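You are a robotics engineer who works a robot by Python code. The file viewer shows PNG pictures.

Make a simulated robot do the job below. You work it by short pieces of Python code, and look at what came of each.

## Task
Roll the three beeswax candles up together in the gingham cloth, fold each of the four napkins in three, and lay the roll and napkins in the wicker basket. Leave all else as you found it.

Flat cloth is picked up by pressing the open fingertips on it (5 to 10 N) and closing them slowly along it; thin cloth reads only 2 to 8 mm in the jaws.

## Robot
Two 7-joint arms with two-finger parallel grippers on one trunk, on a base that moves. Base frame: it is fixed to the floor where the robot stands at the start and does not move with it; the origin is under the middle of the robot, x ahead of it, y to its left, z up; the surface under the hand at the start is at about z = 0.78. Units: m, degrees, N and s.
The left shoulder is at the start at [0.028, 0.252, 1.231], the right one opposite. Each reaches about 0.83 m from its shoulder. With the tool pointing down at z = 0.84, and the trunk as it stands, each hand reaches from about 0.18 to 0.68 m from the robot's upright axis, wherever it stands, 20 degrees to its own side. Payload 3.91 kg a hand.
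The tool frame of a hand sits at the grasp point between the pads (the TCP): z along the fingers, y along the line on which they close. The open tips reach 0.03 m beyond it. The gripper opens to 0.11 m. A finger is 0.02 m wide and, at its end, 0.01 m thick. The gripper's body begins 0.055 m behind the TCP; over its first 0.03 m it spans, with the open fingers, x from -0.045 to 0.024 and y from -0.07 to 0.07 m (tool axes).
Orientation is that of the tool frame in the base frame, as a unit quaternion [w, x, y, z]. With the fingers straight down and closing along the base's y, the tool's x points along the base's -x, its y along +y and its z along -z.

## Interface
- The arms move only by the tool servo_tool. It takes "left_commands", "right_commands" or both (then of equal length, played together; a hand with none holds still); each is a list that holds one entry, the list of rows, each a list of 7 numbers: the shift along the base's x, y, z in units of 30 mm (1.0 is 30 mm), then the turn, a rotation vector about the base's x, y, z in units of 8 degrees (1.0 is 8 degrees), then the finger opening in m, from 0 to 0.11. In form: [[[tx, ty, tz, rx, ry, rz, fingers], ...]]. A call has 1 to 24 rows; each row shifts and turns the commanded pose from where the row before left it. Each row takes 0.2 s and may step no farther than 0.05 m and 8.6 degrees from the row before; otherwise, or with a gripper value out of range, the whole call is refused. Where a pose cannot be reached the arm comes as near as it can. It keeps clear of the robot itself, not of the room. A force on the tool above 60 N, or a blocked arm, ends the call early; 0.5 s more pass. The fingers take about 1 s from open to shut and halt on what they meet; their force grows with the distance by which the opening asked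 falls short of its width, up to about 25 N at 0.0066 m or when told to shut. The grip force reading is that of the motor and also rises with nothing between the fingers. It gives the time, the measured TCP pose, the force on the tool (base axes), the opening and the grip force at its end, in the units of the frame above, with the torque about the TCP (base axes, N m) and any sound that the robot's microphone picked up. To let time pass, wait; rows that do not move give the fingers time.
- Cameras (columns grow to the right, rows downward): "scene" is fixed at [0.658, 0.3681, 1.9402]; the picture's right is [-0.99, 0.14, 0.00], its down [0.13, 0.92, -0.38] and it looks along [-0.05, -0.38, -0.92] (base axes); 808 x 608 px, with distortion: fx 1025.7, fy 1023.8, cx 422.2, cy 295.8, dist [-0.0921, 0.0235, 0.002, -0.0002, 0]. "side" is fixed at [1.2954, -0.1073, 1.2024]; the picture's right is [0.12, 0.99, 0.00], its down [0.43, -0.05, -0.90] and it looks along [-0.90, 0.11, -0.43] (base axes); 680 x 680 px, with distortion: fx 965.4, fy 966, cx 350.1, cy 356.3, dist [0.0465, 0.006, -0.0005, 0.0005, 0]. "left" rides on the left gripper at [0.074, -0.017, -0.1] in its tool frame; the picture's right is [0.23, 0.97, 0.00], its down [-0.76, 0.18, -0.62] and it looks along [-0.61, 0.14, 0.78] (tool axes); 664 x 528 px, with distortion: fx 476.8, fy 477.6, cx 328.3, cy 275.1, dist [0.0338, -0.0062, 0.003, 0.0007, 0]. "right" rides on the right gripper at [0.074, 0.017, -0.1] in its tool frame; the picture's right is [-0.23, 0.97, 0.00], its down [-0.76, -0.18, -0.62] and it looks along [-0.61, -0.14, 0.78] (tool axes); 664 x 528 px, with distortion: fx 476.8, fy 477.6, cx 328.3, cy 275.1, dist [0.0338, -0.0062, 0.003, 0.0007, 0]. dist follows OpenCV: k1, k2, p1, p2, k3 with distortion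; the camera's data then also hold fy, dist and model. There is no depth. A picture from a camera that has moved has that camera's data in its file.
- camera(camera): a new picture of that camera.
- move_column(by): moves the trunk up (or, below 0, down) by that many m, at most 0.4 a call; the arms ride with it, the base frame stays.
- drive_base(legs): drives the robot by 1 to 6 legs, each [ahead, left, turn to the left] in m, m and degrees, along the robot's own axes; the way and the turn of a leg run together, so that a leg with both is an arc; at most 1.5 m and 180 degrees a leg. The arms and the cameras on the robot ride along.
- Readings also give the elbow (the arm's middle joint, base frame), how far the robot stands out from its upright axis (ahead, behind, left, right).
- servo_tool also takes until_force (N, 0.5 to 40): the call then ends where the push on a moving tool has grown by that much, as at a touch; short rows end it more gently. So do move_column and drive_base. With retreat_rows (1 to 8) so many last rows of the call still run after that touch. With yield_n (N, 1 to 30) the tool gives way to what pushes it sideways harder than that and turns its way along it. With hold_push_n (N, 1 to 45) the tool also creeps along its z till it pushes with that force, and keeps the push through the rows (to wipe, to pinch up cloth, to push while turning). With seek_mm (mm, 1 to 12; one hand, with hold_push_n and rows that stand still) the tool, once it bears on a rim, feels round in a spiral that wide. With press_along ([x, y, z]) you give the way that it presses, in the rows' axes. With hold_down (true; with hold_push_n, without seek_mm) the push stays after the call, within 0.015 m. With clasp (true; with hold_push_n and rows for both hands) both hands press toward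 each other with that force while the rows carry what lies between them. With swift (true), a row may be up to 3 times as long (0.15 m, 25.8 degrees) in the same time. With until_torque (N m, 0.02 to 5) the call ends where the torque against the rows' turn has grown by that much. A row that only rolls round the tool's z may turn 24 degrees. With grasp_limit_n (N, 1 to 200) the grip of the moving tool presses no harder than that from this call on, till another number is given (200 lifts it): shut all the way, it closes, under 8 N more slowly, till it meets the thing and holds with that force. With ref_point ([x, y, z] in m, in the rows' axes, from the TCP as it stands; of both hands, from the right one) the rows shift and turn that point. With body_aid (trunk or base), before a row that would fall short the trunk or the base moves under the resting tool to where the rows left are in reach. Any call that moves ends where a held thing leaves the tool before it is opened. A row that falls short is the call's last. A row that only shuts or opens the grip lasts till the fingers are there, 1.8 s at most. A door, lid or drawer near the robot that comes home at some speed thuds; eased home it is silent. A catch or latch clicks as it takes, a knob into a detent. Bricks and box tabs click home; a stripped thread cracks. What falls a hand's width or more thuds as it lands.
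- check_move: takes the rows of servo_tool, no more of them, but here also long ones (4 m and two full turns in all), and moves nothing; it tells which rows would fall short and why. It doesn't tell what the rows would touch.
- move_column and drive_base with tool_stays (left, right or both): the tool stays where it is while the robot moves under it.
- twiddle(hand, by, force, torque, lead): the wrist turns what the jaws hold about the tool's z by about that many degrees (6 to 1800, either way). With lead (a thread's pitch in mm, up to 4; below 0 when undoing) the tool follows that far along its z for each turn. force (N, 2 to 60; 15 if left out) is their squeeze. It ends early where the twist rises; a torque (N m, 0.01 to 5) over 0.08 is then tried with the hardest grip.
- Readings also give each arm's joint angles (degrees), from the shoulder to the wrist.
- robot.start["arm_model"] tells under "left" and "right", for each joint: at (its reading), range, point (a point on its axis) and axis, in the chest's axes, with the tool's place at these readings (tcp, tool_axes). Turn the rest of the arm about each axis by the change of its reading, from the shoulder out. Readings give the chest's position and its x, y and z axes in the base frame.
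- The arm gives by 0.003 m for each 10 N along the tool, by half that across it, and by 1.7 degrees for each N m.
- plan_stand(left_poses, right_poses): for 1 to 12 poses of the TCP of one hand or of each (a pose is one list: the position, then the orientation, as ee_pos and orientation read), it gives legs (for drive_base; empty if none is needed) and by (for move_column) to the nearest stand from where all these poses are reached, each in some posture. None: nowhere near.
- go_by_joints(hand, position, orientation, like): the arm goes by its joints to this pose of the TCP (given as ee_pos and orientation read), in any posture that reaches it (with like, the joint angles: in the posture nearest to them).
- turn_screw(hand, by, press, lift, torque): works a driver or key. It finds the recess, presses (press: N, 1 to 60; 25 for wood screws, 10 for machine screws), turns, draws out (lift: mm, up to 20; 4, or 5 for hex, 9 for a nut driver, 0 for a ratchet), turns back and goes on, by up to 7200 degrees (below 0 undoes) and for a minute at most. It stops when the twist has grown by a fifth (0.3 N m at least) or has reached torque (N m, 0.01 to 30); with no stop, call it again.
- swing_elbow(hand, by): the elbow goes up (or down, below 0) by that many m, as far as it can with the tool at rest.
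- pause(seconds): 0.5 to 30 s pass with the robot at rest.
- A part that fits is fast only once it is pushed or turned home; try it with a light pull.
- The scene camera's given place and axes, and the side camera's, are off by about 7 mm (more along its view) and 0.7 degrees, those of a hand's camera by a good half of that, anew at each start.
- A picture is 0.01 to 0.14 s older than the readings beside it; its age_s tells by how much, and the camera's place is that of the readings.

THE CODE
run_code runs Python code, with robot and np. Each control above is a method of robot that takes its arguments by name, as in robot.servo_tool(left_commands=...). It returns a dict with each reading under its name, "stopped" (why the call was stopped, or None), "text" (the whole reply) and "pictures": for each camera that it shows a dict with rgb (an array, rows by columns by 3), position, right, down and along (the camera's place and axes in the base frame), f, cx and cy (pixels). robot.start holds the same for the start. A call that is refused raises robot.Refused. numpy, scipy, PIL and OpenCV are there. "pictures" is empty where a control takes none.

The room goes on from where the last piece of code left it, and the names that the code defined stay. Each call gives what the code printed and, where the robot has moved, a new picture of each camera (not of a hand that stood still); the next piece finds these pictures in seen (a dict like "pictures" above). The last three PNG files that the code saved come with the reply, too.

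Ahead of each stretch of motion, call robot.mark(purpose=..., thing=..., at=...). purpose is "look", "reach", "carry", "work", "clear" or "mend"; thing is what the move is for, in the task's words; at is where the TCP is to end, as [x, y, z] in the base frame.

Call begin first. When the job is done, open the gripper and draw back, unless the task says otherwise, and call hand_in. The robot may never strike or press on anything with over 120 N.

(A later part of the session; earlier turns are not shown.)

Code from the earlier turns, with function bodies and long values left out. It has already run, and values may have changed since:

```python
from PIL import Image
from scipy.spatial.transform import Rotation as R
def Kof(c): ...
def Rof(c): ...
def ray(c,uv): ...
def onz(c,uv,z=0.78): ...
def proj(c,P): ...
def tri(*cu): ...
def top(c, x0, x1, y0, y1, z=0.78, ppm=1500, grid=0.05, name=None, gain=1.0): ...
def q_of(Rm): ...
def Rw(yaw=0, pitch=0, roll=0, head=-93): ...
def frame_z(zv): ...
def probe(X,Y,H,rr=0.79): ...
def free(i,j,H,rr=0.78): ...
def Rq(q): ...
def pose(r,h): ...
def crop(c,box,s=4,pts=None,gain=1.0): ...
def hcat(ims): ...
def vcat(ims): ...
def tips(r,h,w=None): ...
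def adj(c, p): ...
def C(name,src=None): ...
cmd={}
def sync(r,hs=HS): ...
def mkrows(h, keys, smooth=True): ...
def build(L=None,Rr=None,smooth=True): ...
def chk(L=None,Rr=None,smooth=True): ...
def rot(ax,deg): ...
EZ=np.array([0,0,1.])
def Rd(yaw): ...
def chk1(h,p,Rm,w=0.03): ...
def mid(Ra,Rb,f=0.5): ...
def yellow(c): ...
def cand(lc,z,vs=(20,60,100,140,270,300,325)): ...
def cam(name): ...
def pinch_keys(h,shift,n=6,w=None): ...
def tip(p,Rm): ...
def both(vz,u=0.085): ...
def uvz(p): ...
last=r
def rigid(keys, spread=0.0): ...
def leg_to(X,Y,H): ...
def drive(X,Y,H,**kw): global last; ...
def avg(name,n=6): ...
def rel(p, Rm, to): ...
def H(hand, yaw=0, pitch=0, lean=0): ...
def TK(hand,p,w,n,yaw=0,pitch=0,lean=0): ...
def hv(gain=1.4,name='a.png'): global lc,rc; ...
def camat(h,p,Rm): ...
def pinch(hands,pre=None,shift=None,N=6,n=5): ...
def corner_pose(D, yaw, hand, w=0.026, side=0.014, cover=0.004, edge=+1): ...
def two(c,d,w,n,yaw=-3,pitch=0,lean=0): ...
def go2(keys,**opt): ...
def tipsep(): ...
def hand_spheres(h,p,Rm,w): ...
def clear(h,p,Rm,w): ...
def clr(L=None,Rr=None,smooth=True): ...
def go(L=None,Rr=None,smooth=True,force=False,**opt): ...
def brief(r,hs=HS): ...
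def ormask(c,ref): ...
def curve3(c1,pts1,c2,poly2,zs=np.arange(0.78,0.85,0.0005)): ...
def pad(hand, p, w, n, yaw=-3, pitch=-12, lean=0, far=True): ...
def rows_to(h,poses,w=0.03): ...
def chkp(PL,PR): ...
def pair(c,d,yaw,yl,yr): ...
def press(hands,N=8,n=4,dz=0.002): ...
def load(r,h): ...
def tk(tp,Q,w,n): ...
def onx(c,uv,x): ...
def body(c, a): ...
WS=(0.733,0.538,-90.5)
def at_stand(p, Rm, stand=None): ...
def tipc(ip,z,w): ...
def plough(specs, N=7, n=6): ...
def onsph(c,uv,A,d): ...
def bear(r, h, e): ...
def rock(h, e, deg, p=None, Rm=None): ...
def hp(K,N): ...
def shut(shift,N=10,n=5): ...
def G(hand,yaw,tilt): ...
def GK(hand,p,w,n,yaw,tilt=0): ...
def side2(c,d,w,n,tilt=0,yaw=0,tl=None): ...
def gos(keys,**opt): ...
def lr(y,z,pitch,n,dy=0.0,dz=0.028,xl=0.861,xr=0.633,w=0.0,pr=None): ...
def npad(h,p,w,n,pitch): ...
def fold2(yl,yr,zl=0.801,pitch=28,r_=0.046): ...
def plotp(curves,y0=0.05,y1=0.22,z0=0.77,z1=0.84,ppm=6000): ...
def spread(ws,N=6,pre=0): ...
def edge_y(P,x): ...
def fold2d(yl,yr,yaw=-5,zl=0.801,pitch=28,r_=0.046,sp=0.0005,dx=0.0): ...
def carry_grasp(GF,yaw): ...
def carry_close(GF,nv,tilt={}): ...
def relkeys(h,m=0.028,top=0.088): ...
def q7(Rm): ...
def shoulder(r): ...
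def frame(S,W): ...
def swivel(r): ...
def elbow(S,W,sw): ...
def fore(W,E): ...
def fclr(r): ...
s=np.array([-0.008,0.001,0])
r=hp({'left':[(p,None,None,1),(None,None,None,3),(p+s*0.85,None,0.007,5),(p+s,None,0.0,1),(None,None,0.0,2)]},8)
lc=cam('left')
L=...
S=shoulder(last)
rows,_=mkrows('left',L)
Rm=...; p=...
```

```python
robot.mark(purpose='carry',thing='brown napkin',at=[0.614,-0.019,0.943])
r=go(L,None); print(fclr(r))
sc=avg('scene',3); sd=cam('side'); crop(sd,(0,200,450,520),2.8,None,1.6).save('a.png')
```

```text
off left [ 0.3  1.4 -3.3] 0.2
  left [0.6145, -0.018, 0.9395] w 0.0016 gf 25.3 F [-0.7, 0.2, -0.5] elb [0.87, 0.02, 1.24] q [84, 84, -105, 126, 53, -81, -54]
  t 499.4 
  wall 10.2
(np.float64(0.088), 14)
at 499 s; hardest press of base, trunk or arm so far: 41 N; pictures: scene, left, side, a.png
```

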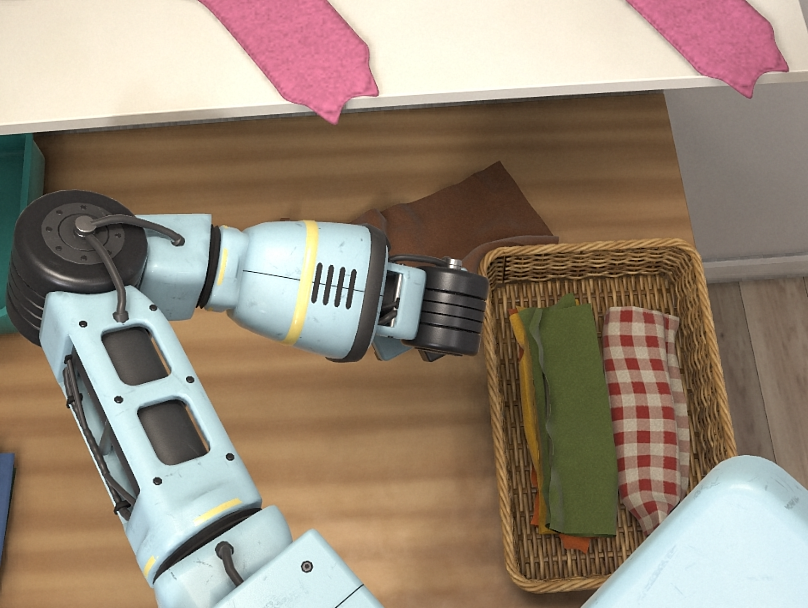

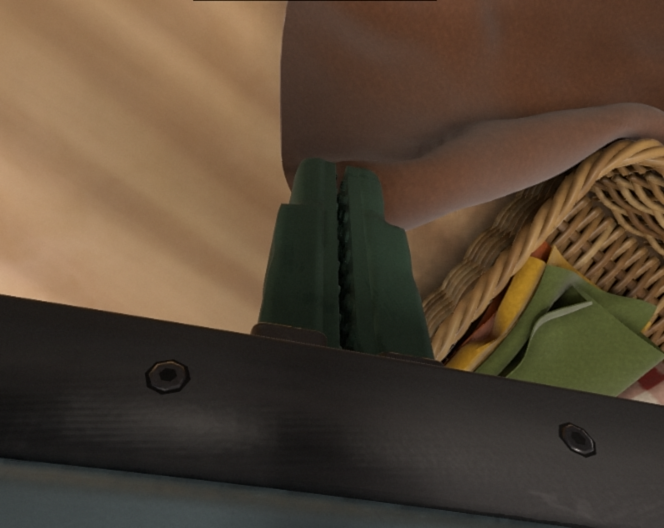

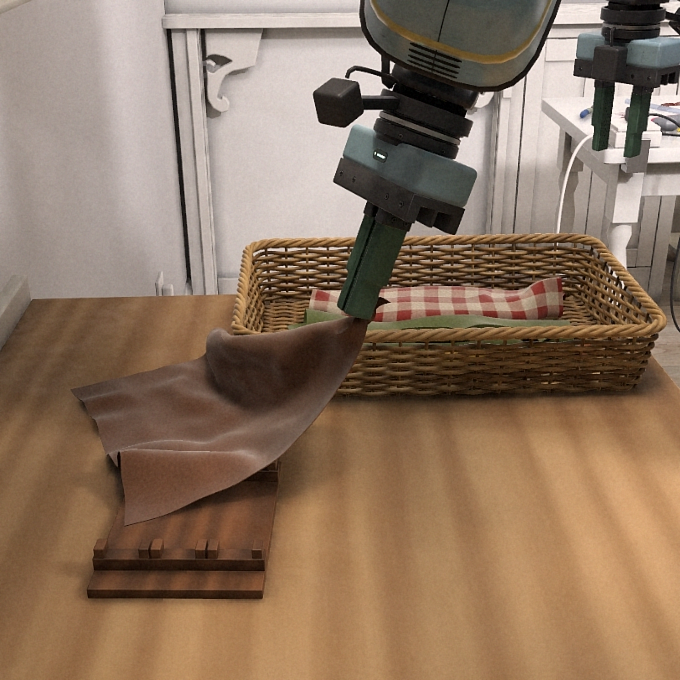

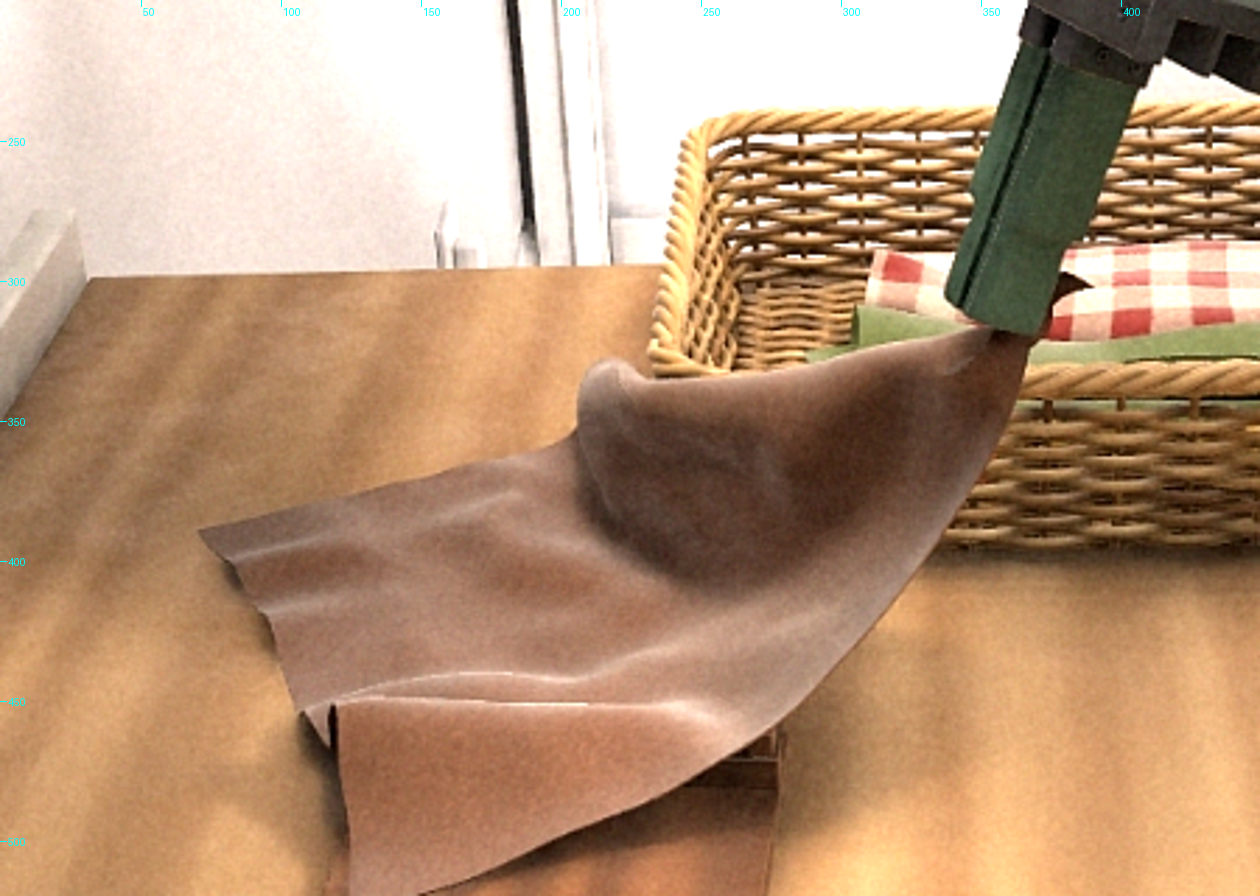

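```python
sync(last,['left']); cmd['left'][2]=0.0
for y,ln in ((0.14,-5),(0.14,10),(0.11,0)):
    L=[TK('left',[0.635,0.05,0.93],0.0,3,-62,0,-12),TK('left',[0.645,y,0.925],0.0,4,-55,0,ln)]
    print(y,ln); chk(L,None); print(clr(L,None))
```

```text
0.14 -5
check: left hand would fall short: row 6, 7 (row 6: joint 4 at its end (1 is at the shoulder); short by 0.02 m and 2.0 degrees; the last pose is in reach with the trunk moved by -0.35 m; with body_aid the robot looks for a place from which the rows are in reach)
{'left': [0.098, 0.1, 0.211]}
0.14 10
check: every row is in reach
{'left': [0.098, 0.1, 0.211]}
0.11 0
check: every row is in reach
{'left': [0.098, 0.102, 0.211]}
at 499 s; hardest press of base, trunk or arm so far: 41 N; pictures: scene, side
```

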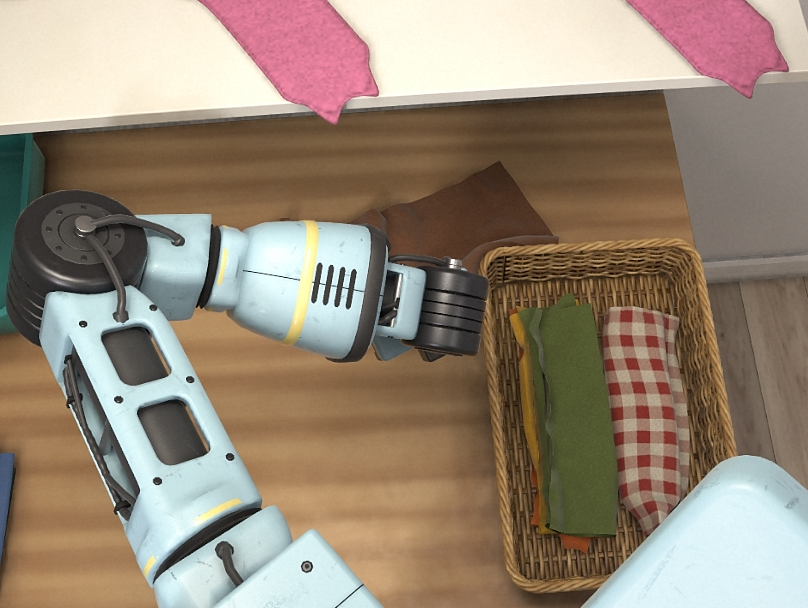

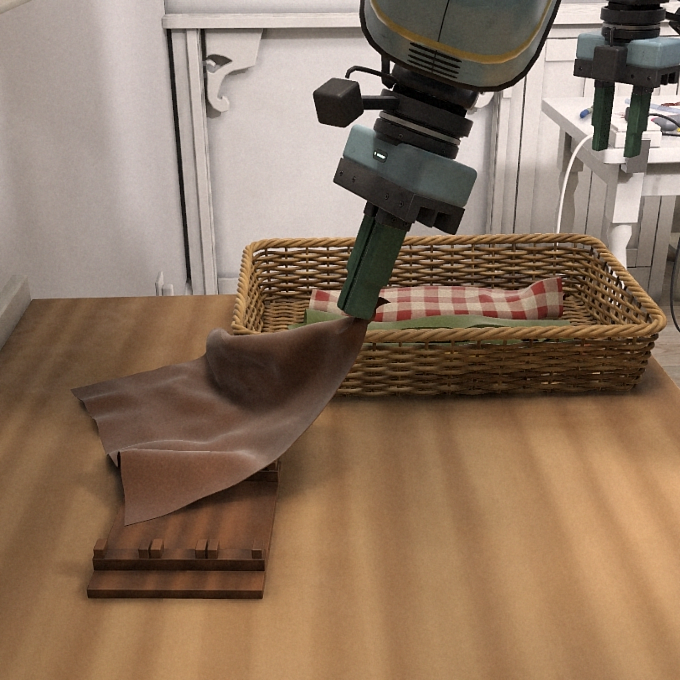

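```python
L=[TK('left',[0.635,0.05,0.93],0.0,3,-62,0,-12),TK('left',[0.645,0.14,0.925],0.0,4,-55,0,10)]
r=go(L,None)
sc=avg('scene',3); sd=cam('side'); crop(sd,(50,200,600,620),2.4,None,1.6).save('a.png')
```

```text
left [0.648, 0.1356, 0.955] w 0.0016 gf 25.2 F [-1.5, -0.2, 0.1] elb [0.95, 0.08, 1.26] q [86, 101, -110, 144, 73, -63, -46]
  t 501.2 
  wall 7.6
at 501 s; hardest press of base, trunk or arm so far: 41 N; pictures: scene, left, side, a.png
```

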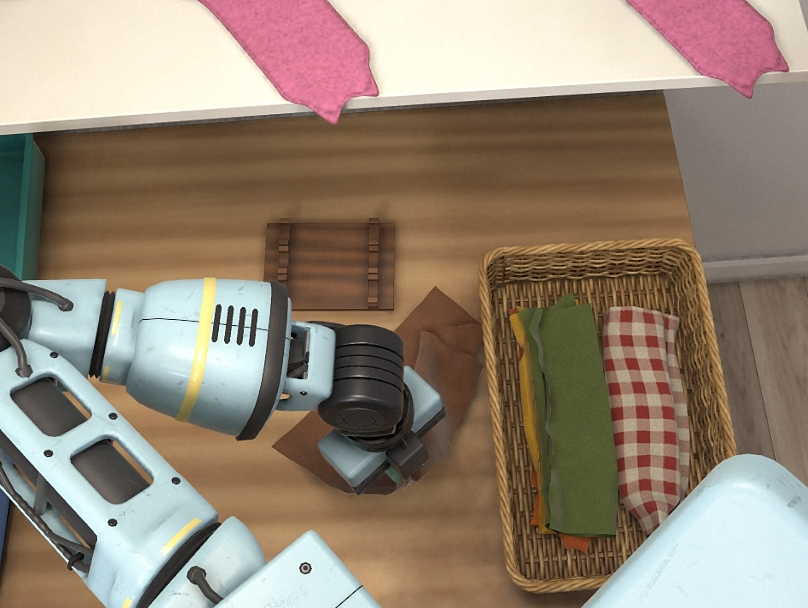

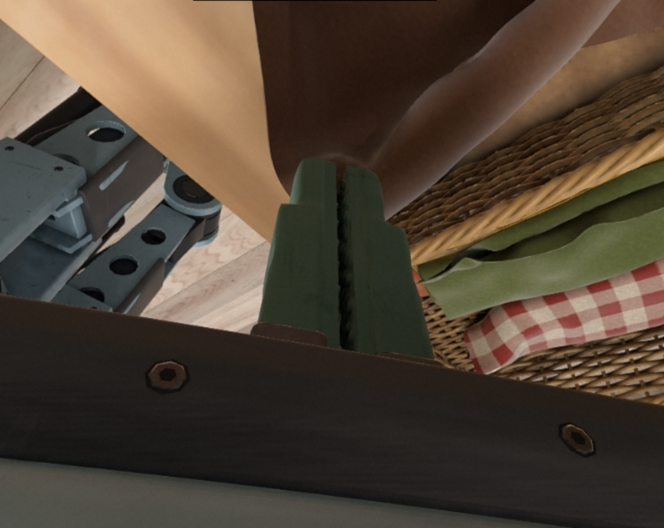

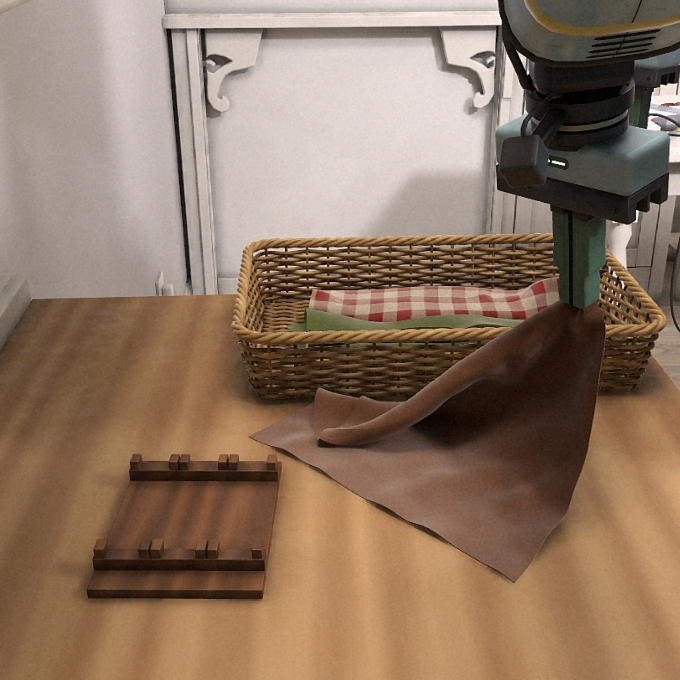

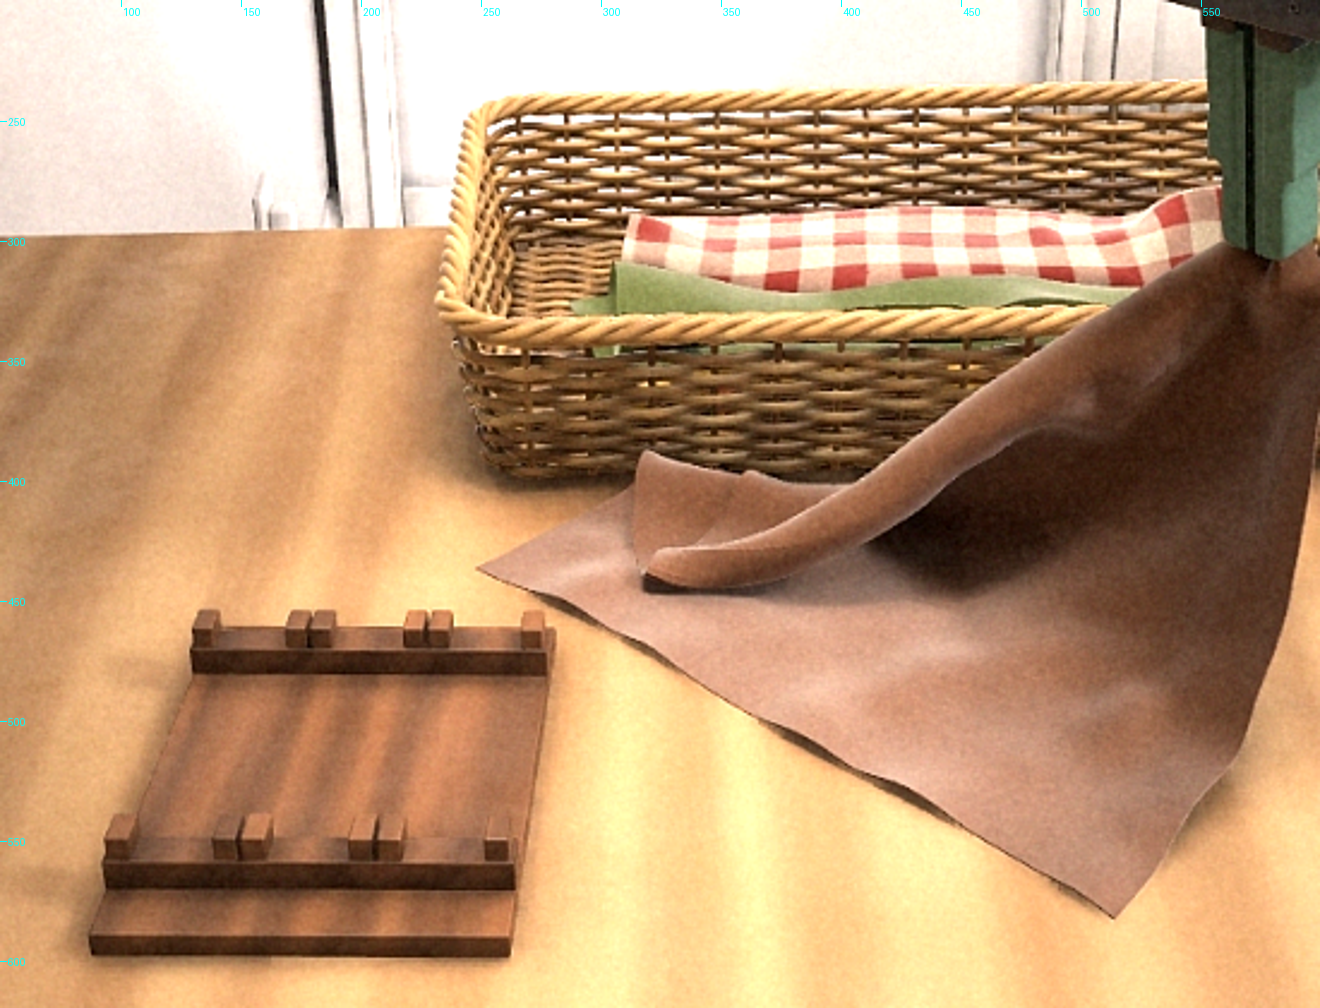

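```python
pR,RR=at_stand([0.47,0.10,0.955],H('right',15)); print(pR)
Rr=[(pR,RR,0.034,6)]
chk(None,Rr)
r=go(None,Rr)
r=drive(*WS,tool_stays='left')
cmd['left'][2]=0.0; cmd['right'][2]=0.034
sc=avg('scene',3); top(sc,0.5,1.0,-0.15,0.3,0.783,2000,gain=2.0).save('a.png')
```

```text
[0.08439911 0.49990005 0.955     ]
check: every row is in reach
  right [0.0839, 0.5002, 0.9561] w 0.0338 gf 0.1 F [0.5, -0.5, -0.2] elb [0.13, 0.8, 1.17] q [74, 48, -78, 101, 74, -87, -54]
  t 503.3 
  wall 5.5
  left [0.6448, 0.1371, 0.9542] w 0.0016 gf 24.9 F [-0.9, -1.2, 0.2] elb [0.95, 0.21, 1.2] q [88, 0, -98, 74, 93, -76, -71]
  right [0.4695, 0.1019, 0.9563] w 0.0338 gf 0.0 F [0.4, 0.2, -0.1] elb [0.25, 0.32, 1.17] q [74, 48, -78, 101, 74, -87, -54]
  t 511.6 
  base [0.7328, 0.54, -90.4] wall 29.3
at 512 s; hardest press of base, trunk or arm so far: 41 N; pictures: scene, right, left, side, a.png
```

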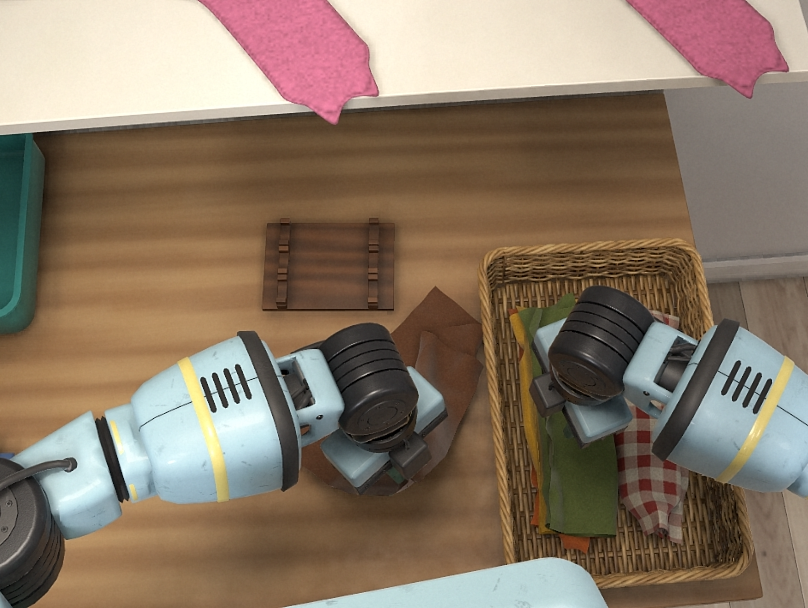

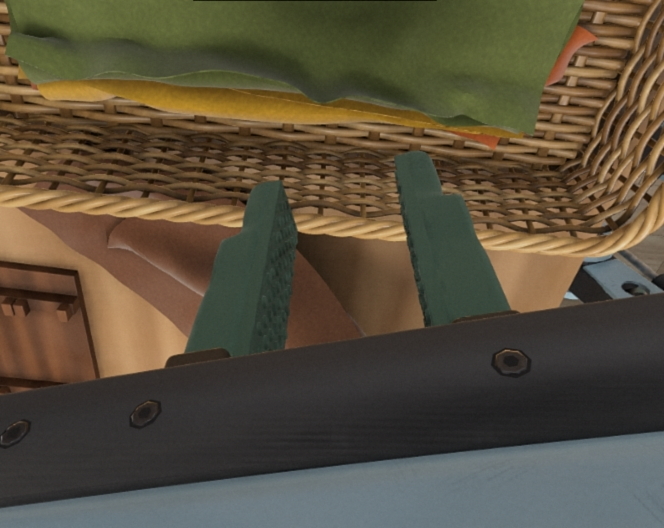

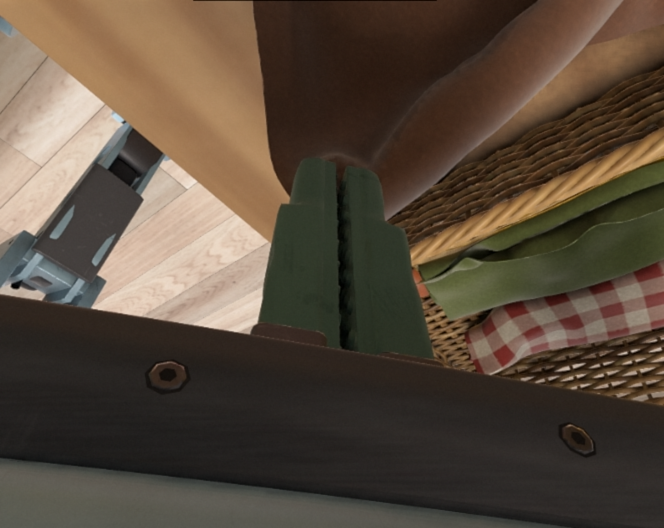

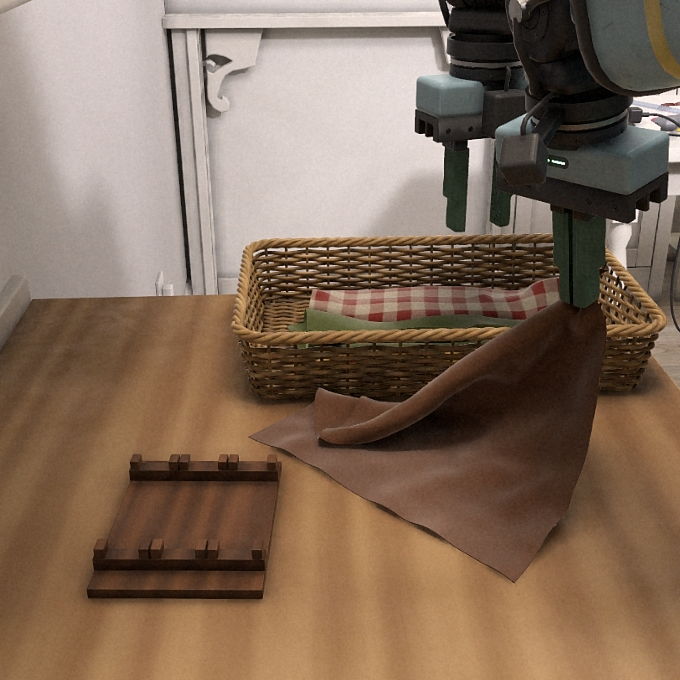

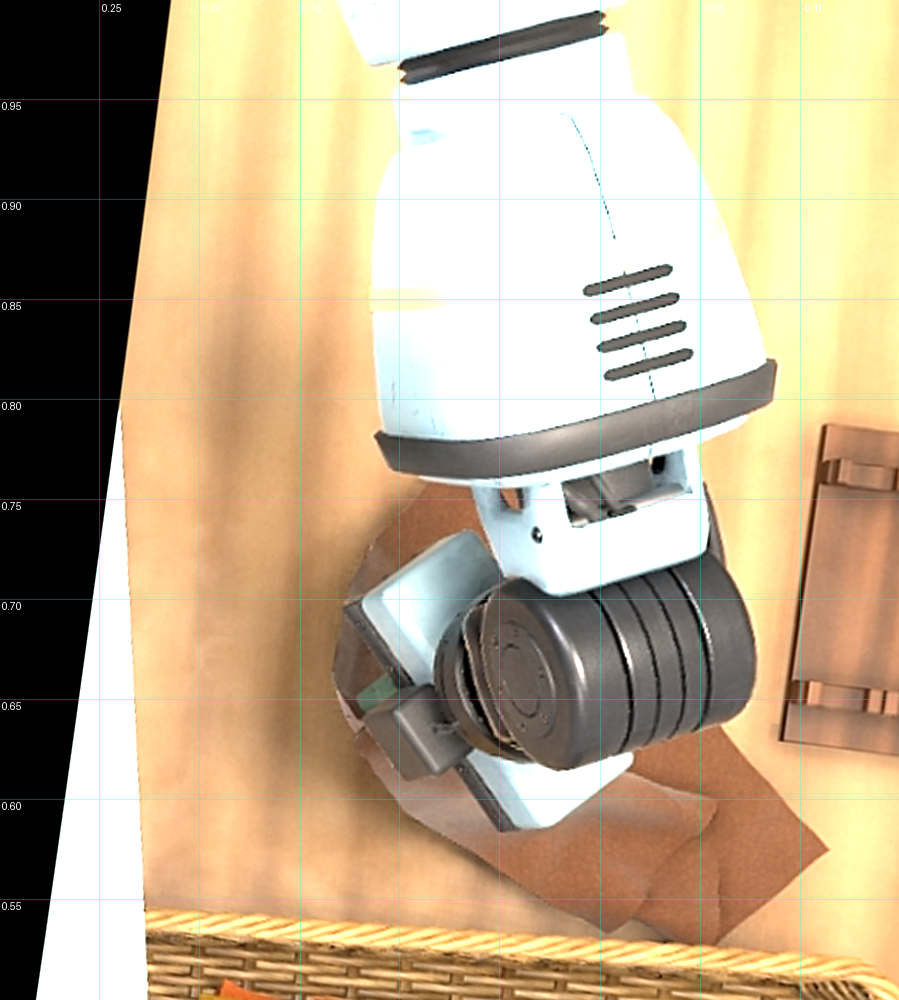

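```python
robot.mark(purpose='carry',thing='brown napkin',at=[0.75,0.245,0.84])
L=[TK('left',[0.745,0.255,0.915],0.0,6,-50,0,10),TK('left',[0.755,0.245,0.815],0.0,4,-45,0,5)]
chk(L,None)
r=go(L,None)
sc=avg('scene',3); sd=cam('side'); top(sc,0.5,1.0,-0.15,0.3,0.783,2000,gain=2.0).save('a.png')
```

```text
check: every row is in reach
  left [0.7573, 0.2427, 0.8446] w 0.0016 gf 24.9 F [-0.9, -1.0, 0.2] elb [1.06, 0.23, 1.15] q [80, 18, -112, 106, 69, -66, -40]
  t 514.0 
  wall 10.6
at 514 s; hardest press of base, trunk or arm so far: 41 N; pictures: scene, left, side, a.png
```

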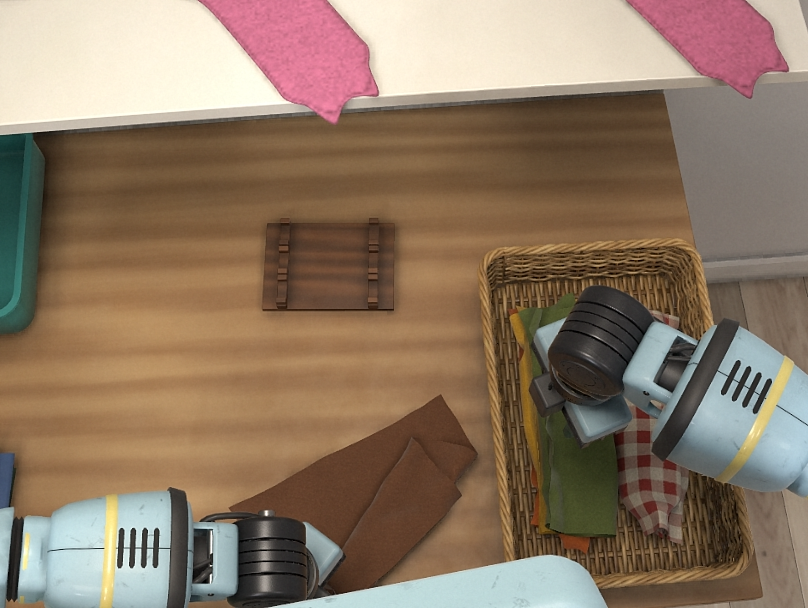

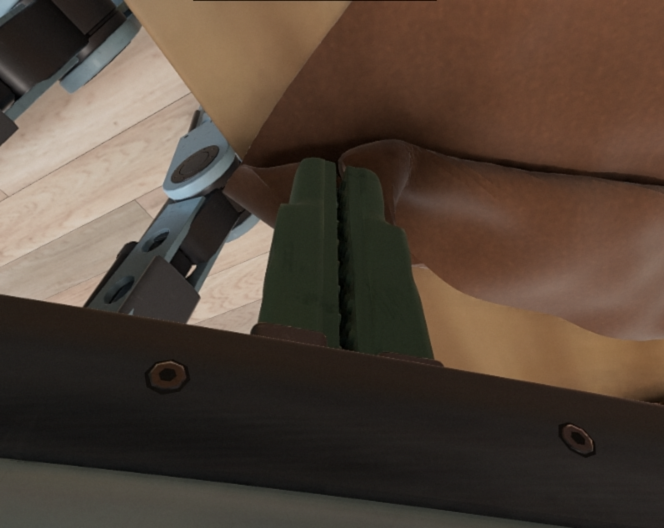

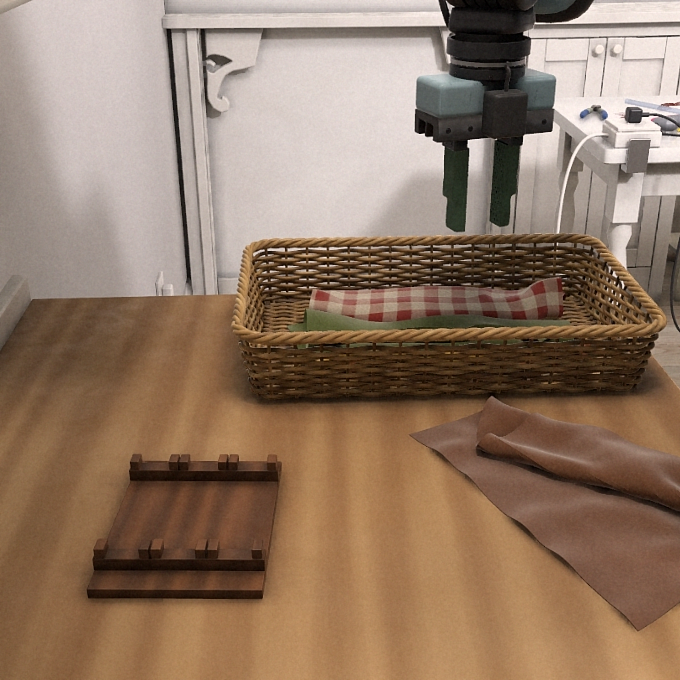

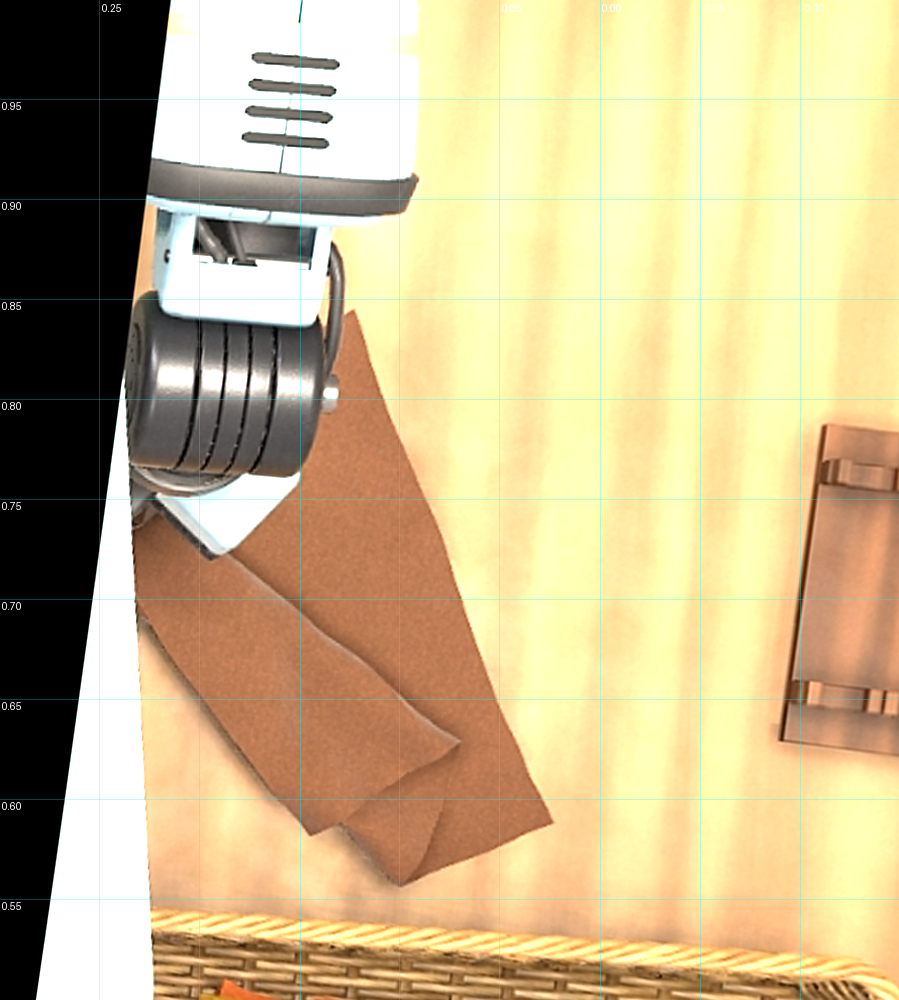

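```python
sc=avg('scene'); sd=avg('side')
top(sc,0.45,0.95,-0.12,0.36,0.783,1800,gain=1.3).save('a.png')
Image.fromarray(sd['rgb']).save('b.png')
Image.fromarray(sc['rgb']).save('c.png')
```

```text
at 514 s; hardest press of base, trunk or arm so far: 41 N; pictures: a.png, b.png, c.png
```

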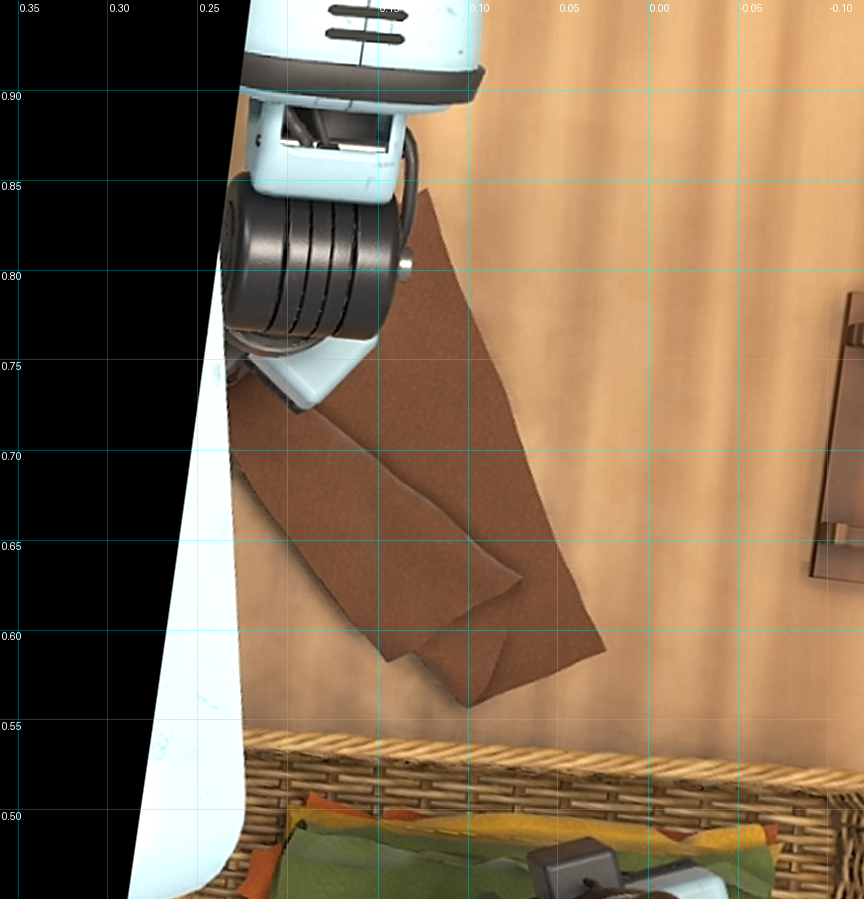

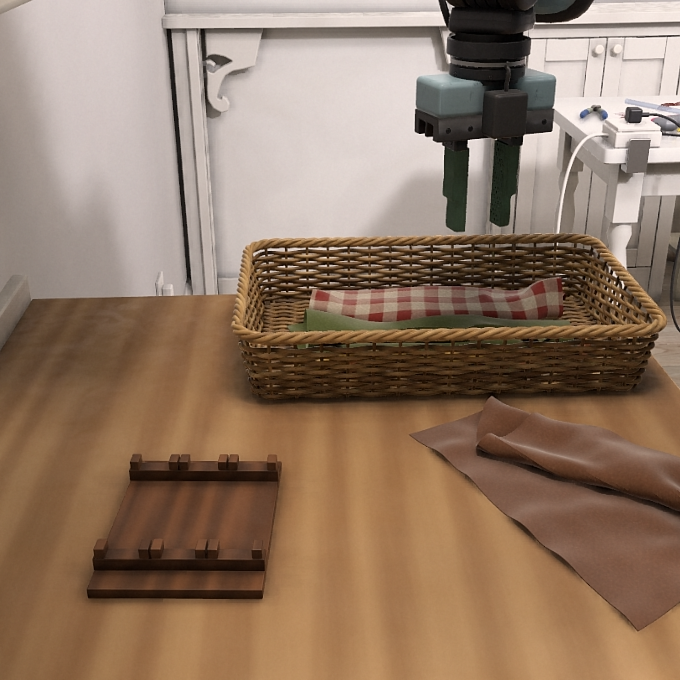

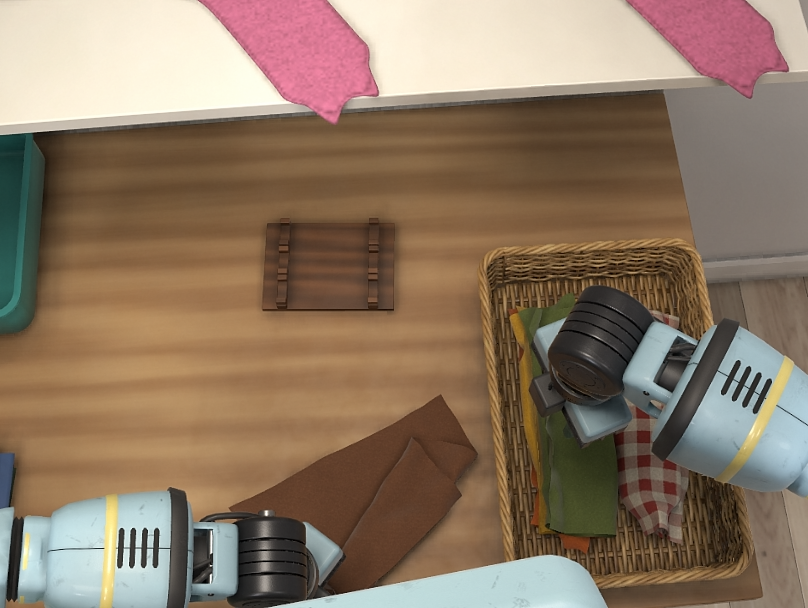

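```python
lc=avg('left',3); rc=avg('right',3)
crop(lc,(0,0,664,528),1.5,None,1.4).save('a.png')
top(lc,0.6,0.95,0.05,0.36,0.785,2200,gain=1.4).save('b.png')
print(last['left_ee_pos'],last['left_contact_force'])
```

```text
[0.7573, 0.2427, 0.8446] [-0.9, -1.0, 0.2]
at 514 s; hardest press of base, trunk or arm so far: 41 N; pictures: a.png, b.png
```

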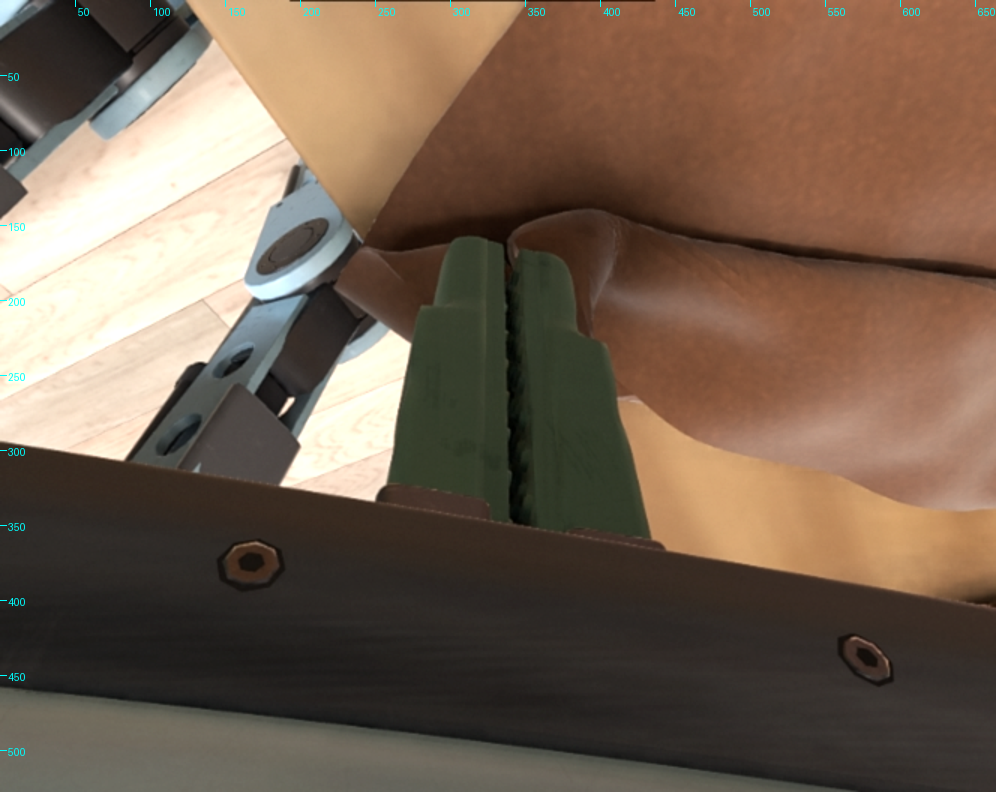

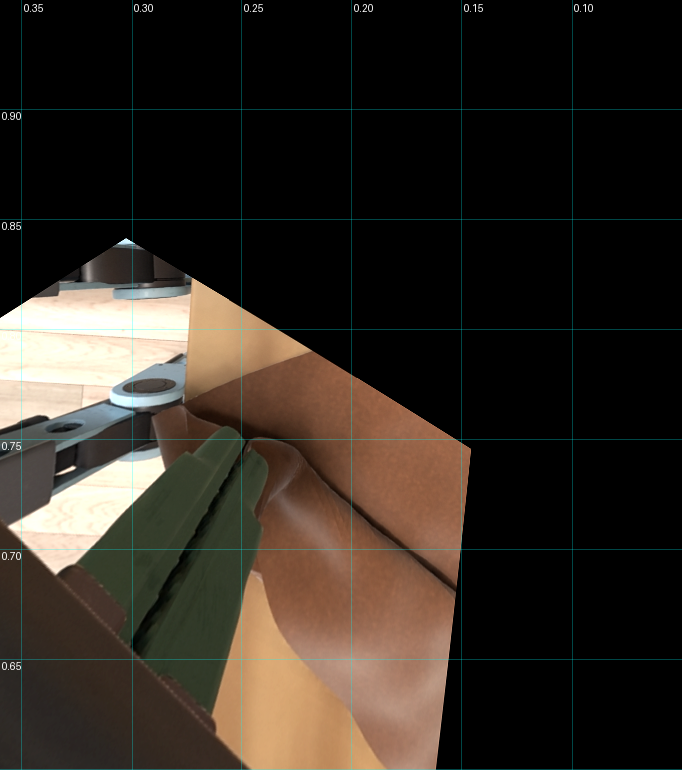

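```python
Tc=np.array([0.583,0.028,0]); Lc=np.array([0.840,0.127,0]); u=(Lc-Tc)/np.linalg.norm(Lc-Tc); nv=np.cross(EZ,u); yaw=np.degrees(np.arctan2(u[1],u[0])); print(u,nv,yaw)
gr=Tc+0.026*u+0.021*nv; gl=Lc-0.026*u+0.023*nv
print(gr,gl)
KL=[(cmd['left'][0]+np.array([0.001,-0.004,0.002]),None,0.022,2),TK('left',[0.772,0.215,0.838],0.034,3,-24,0,3),TK('left',gl+np.array([-0.008,0.015,0.826]),0.034,4,8,0,1),TK('left',gl+0.815*EZ,0.034,3,yaw,0,0)]
KR=[TK('right',[0.51,0.09,0.922],0.030,4,17),TK('right',[0.585,0.064,0.885],0.030,4,20),TK('right',gr+0.815*EZ,0.030,4,yaw)]
print(clr(KL,KR)); chk(KL,KR)
print(clear('right',*TK('right',gr+0.781*EZ,0.030,4,yaw)[:3]))
```

```text
[0.93315832 0.35946565 0.        ] [-0.35946565  0.93315832  0.        ] 21.067383691908496
[0.59971334 0.05694243 0.        ] [0.80747017 0.13911653 0.        ]
{'left': [0.166, 0.239, 0.117], 'right': [0.038, 0.129, 0.118]}
check: every row is in reach
(np.float64(0.023164403172823117), np.float64(0.1842886675450847), np.float64(0.08400000000000009))
at 514 s; hardest press of base, trunk or arm so far: 41 N; pictures: scene, side
```

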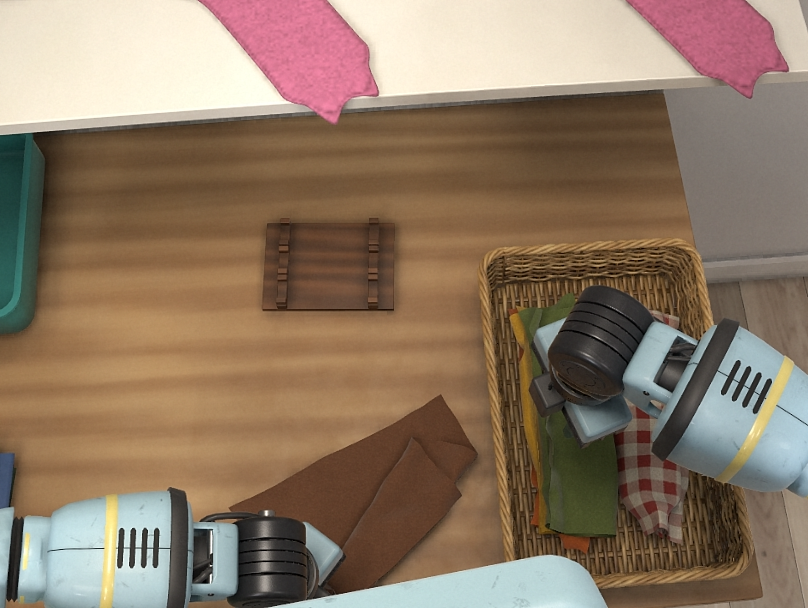

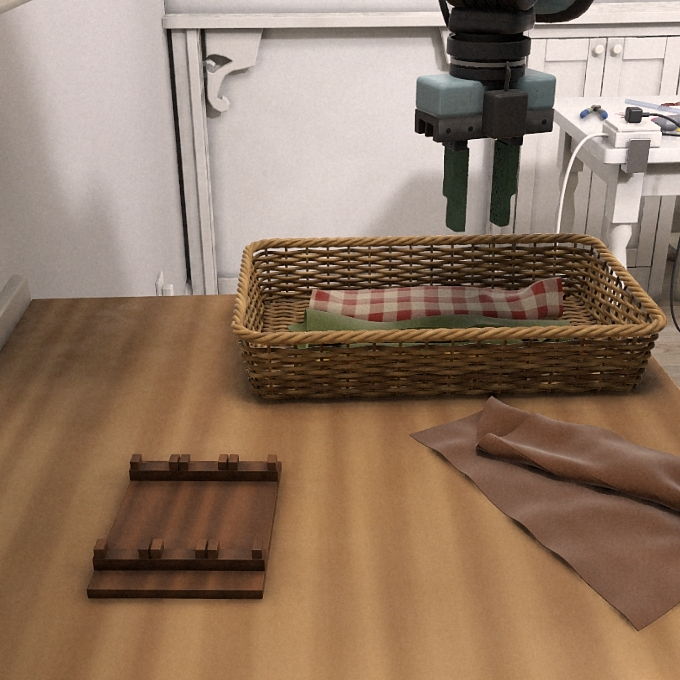

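```python
robot.mark(purpose='reach',thing='brown napkin',at=[float(gl[0]),float(gl[1]),0.845])
r=go(KL,KR)
lc=avg('left',3); rc=avg('right',3)
hcat([top(lc,0.74,0.88,0.06,0.22,0.783,4000,0.02,gain=1.4),top(rc,0.54,0.68,-0.02,0.14,0.783,4000,0.02,gain=1.4)]).save('a.png')
```

```text
left [0.8083, 0.1386, 0.8444] w 0.0339 gf 0.1 F [-0.7, -0.9, 0.2] elb [1.08, 0.24, 1.14] q [77, 22, -102, 92, 69, -71, 7]
  right [0.6, 0.0565, 0.8448] w 0.0308 gf 0.1 F [0.7, 0.2, 0.3] elb [0.38, 0.26, 1.11] q [69, 22, -85, 74, 66, -78, -58]
  t 516.9 
  wall 5.5
at 517 s; hardest press of base, trunk or arm so far: 41 N; pictures: scene, right, left, side, a.png
```

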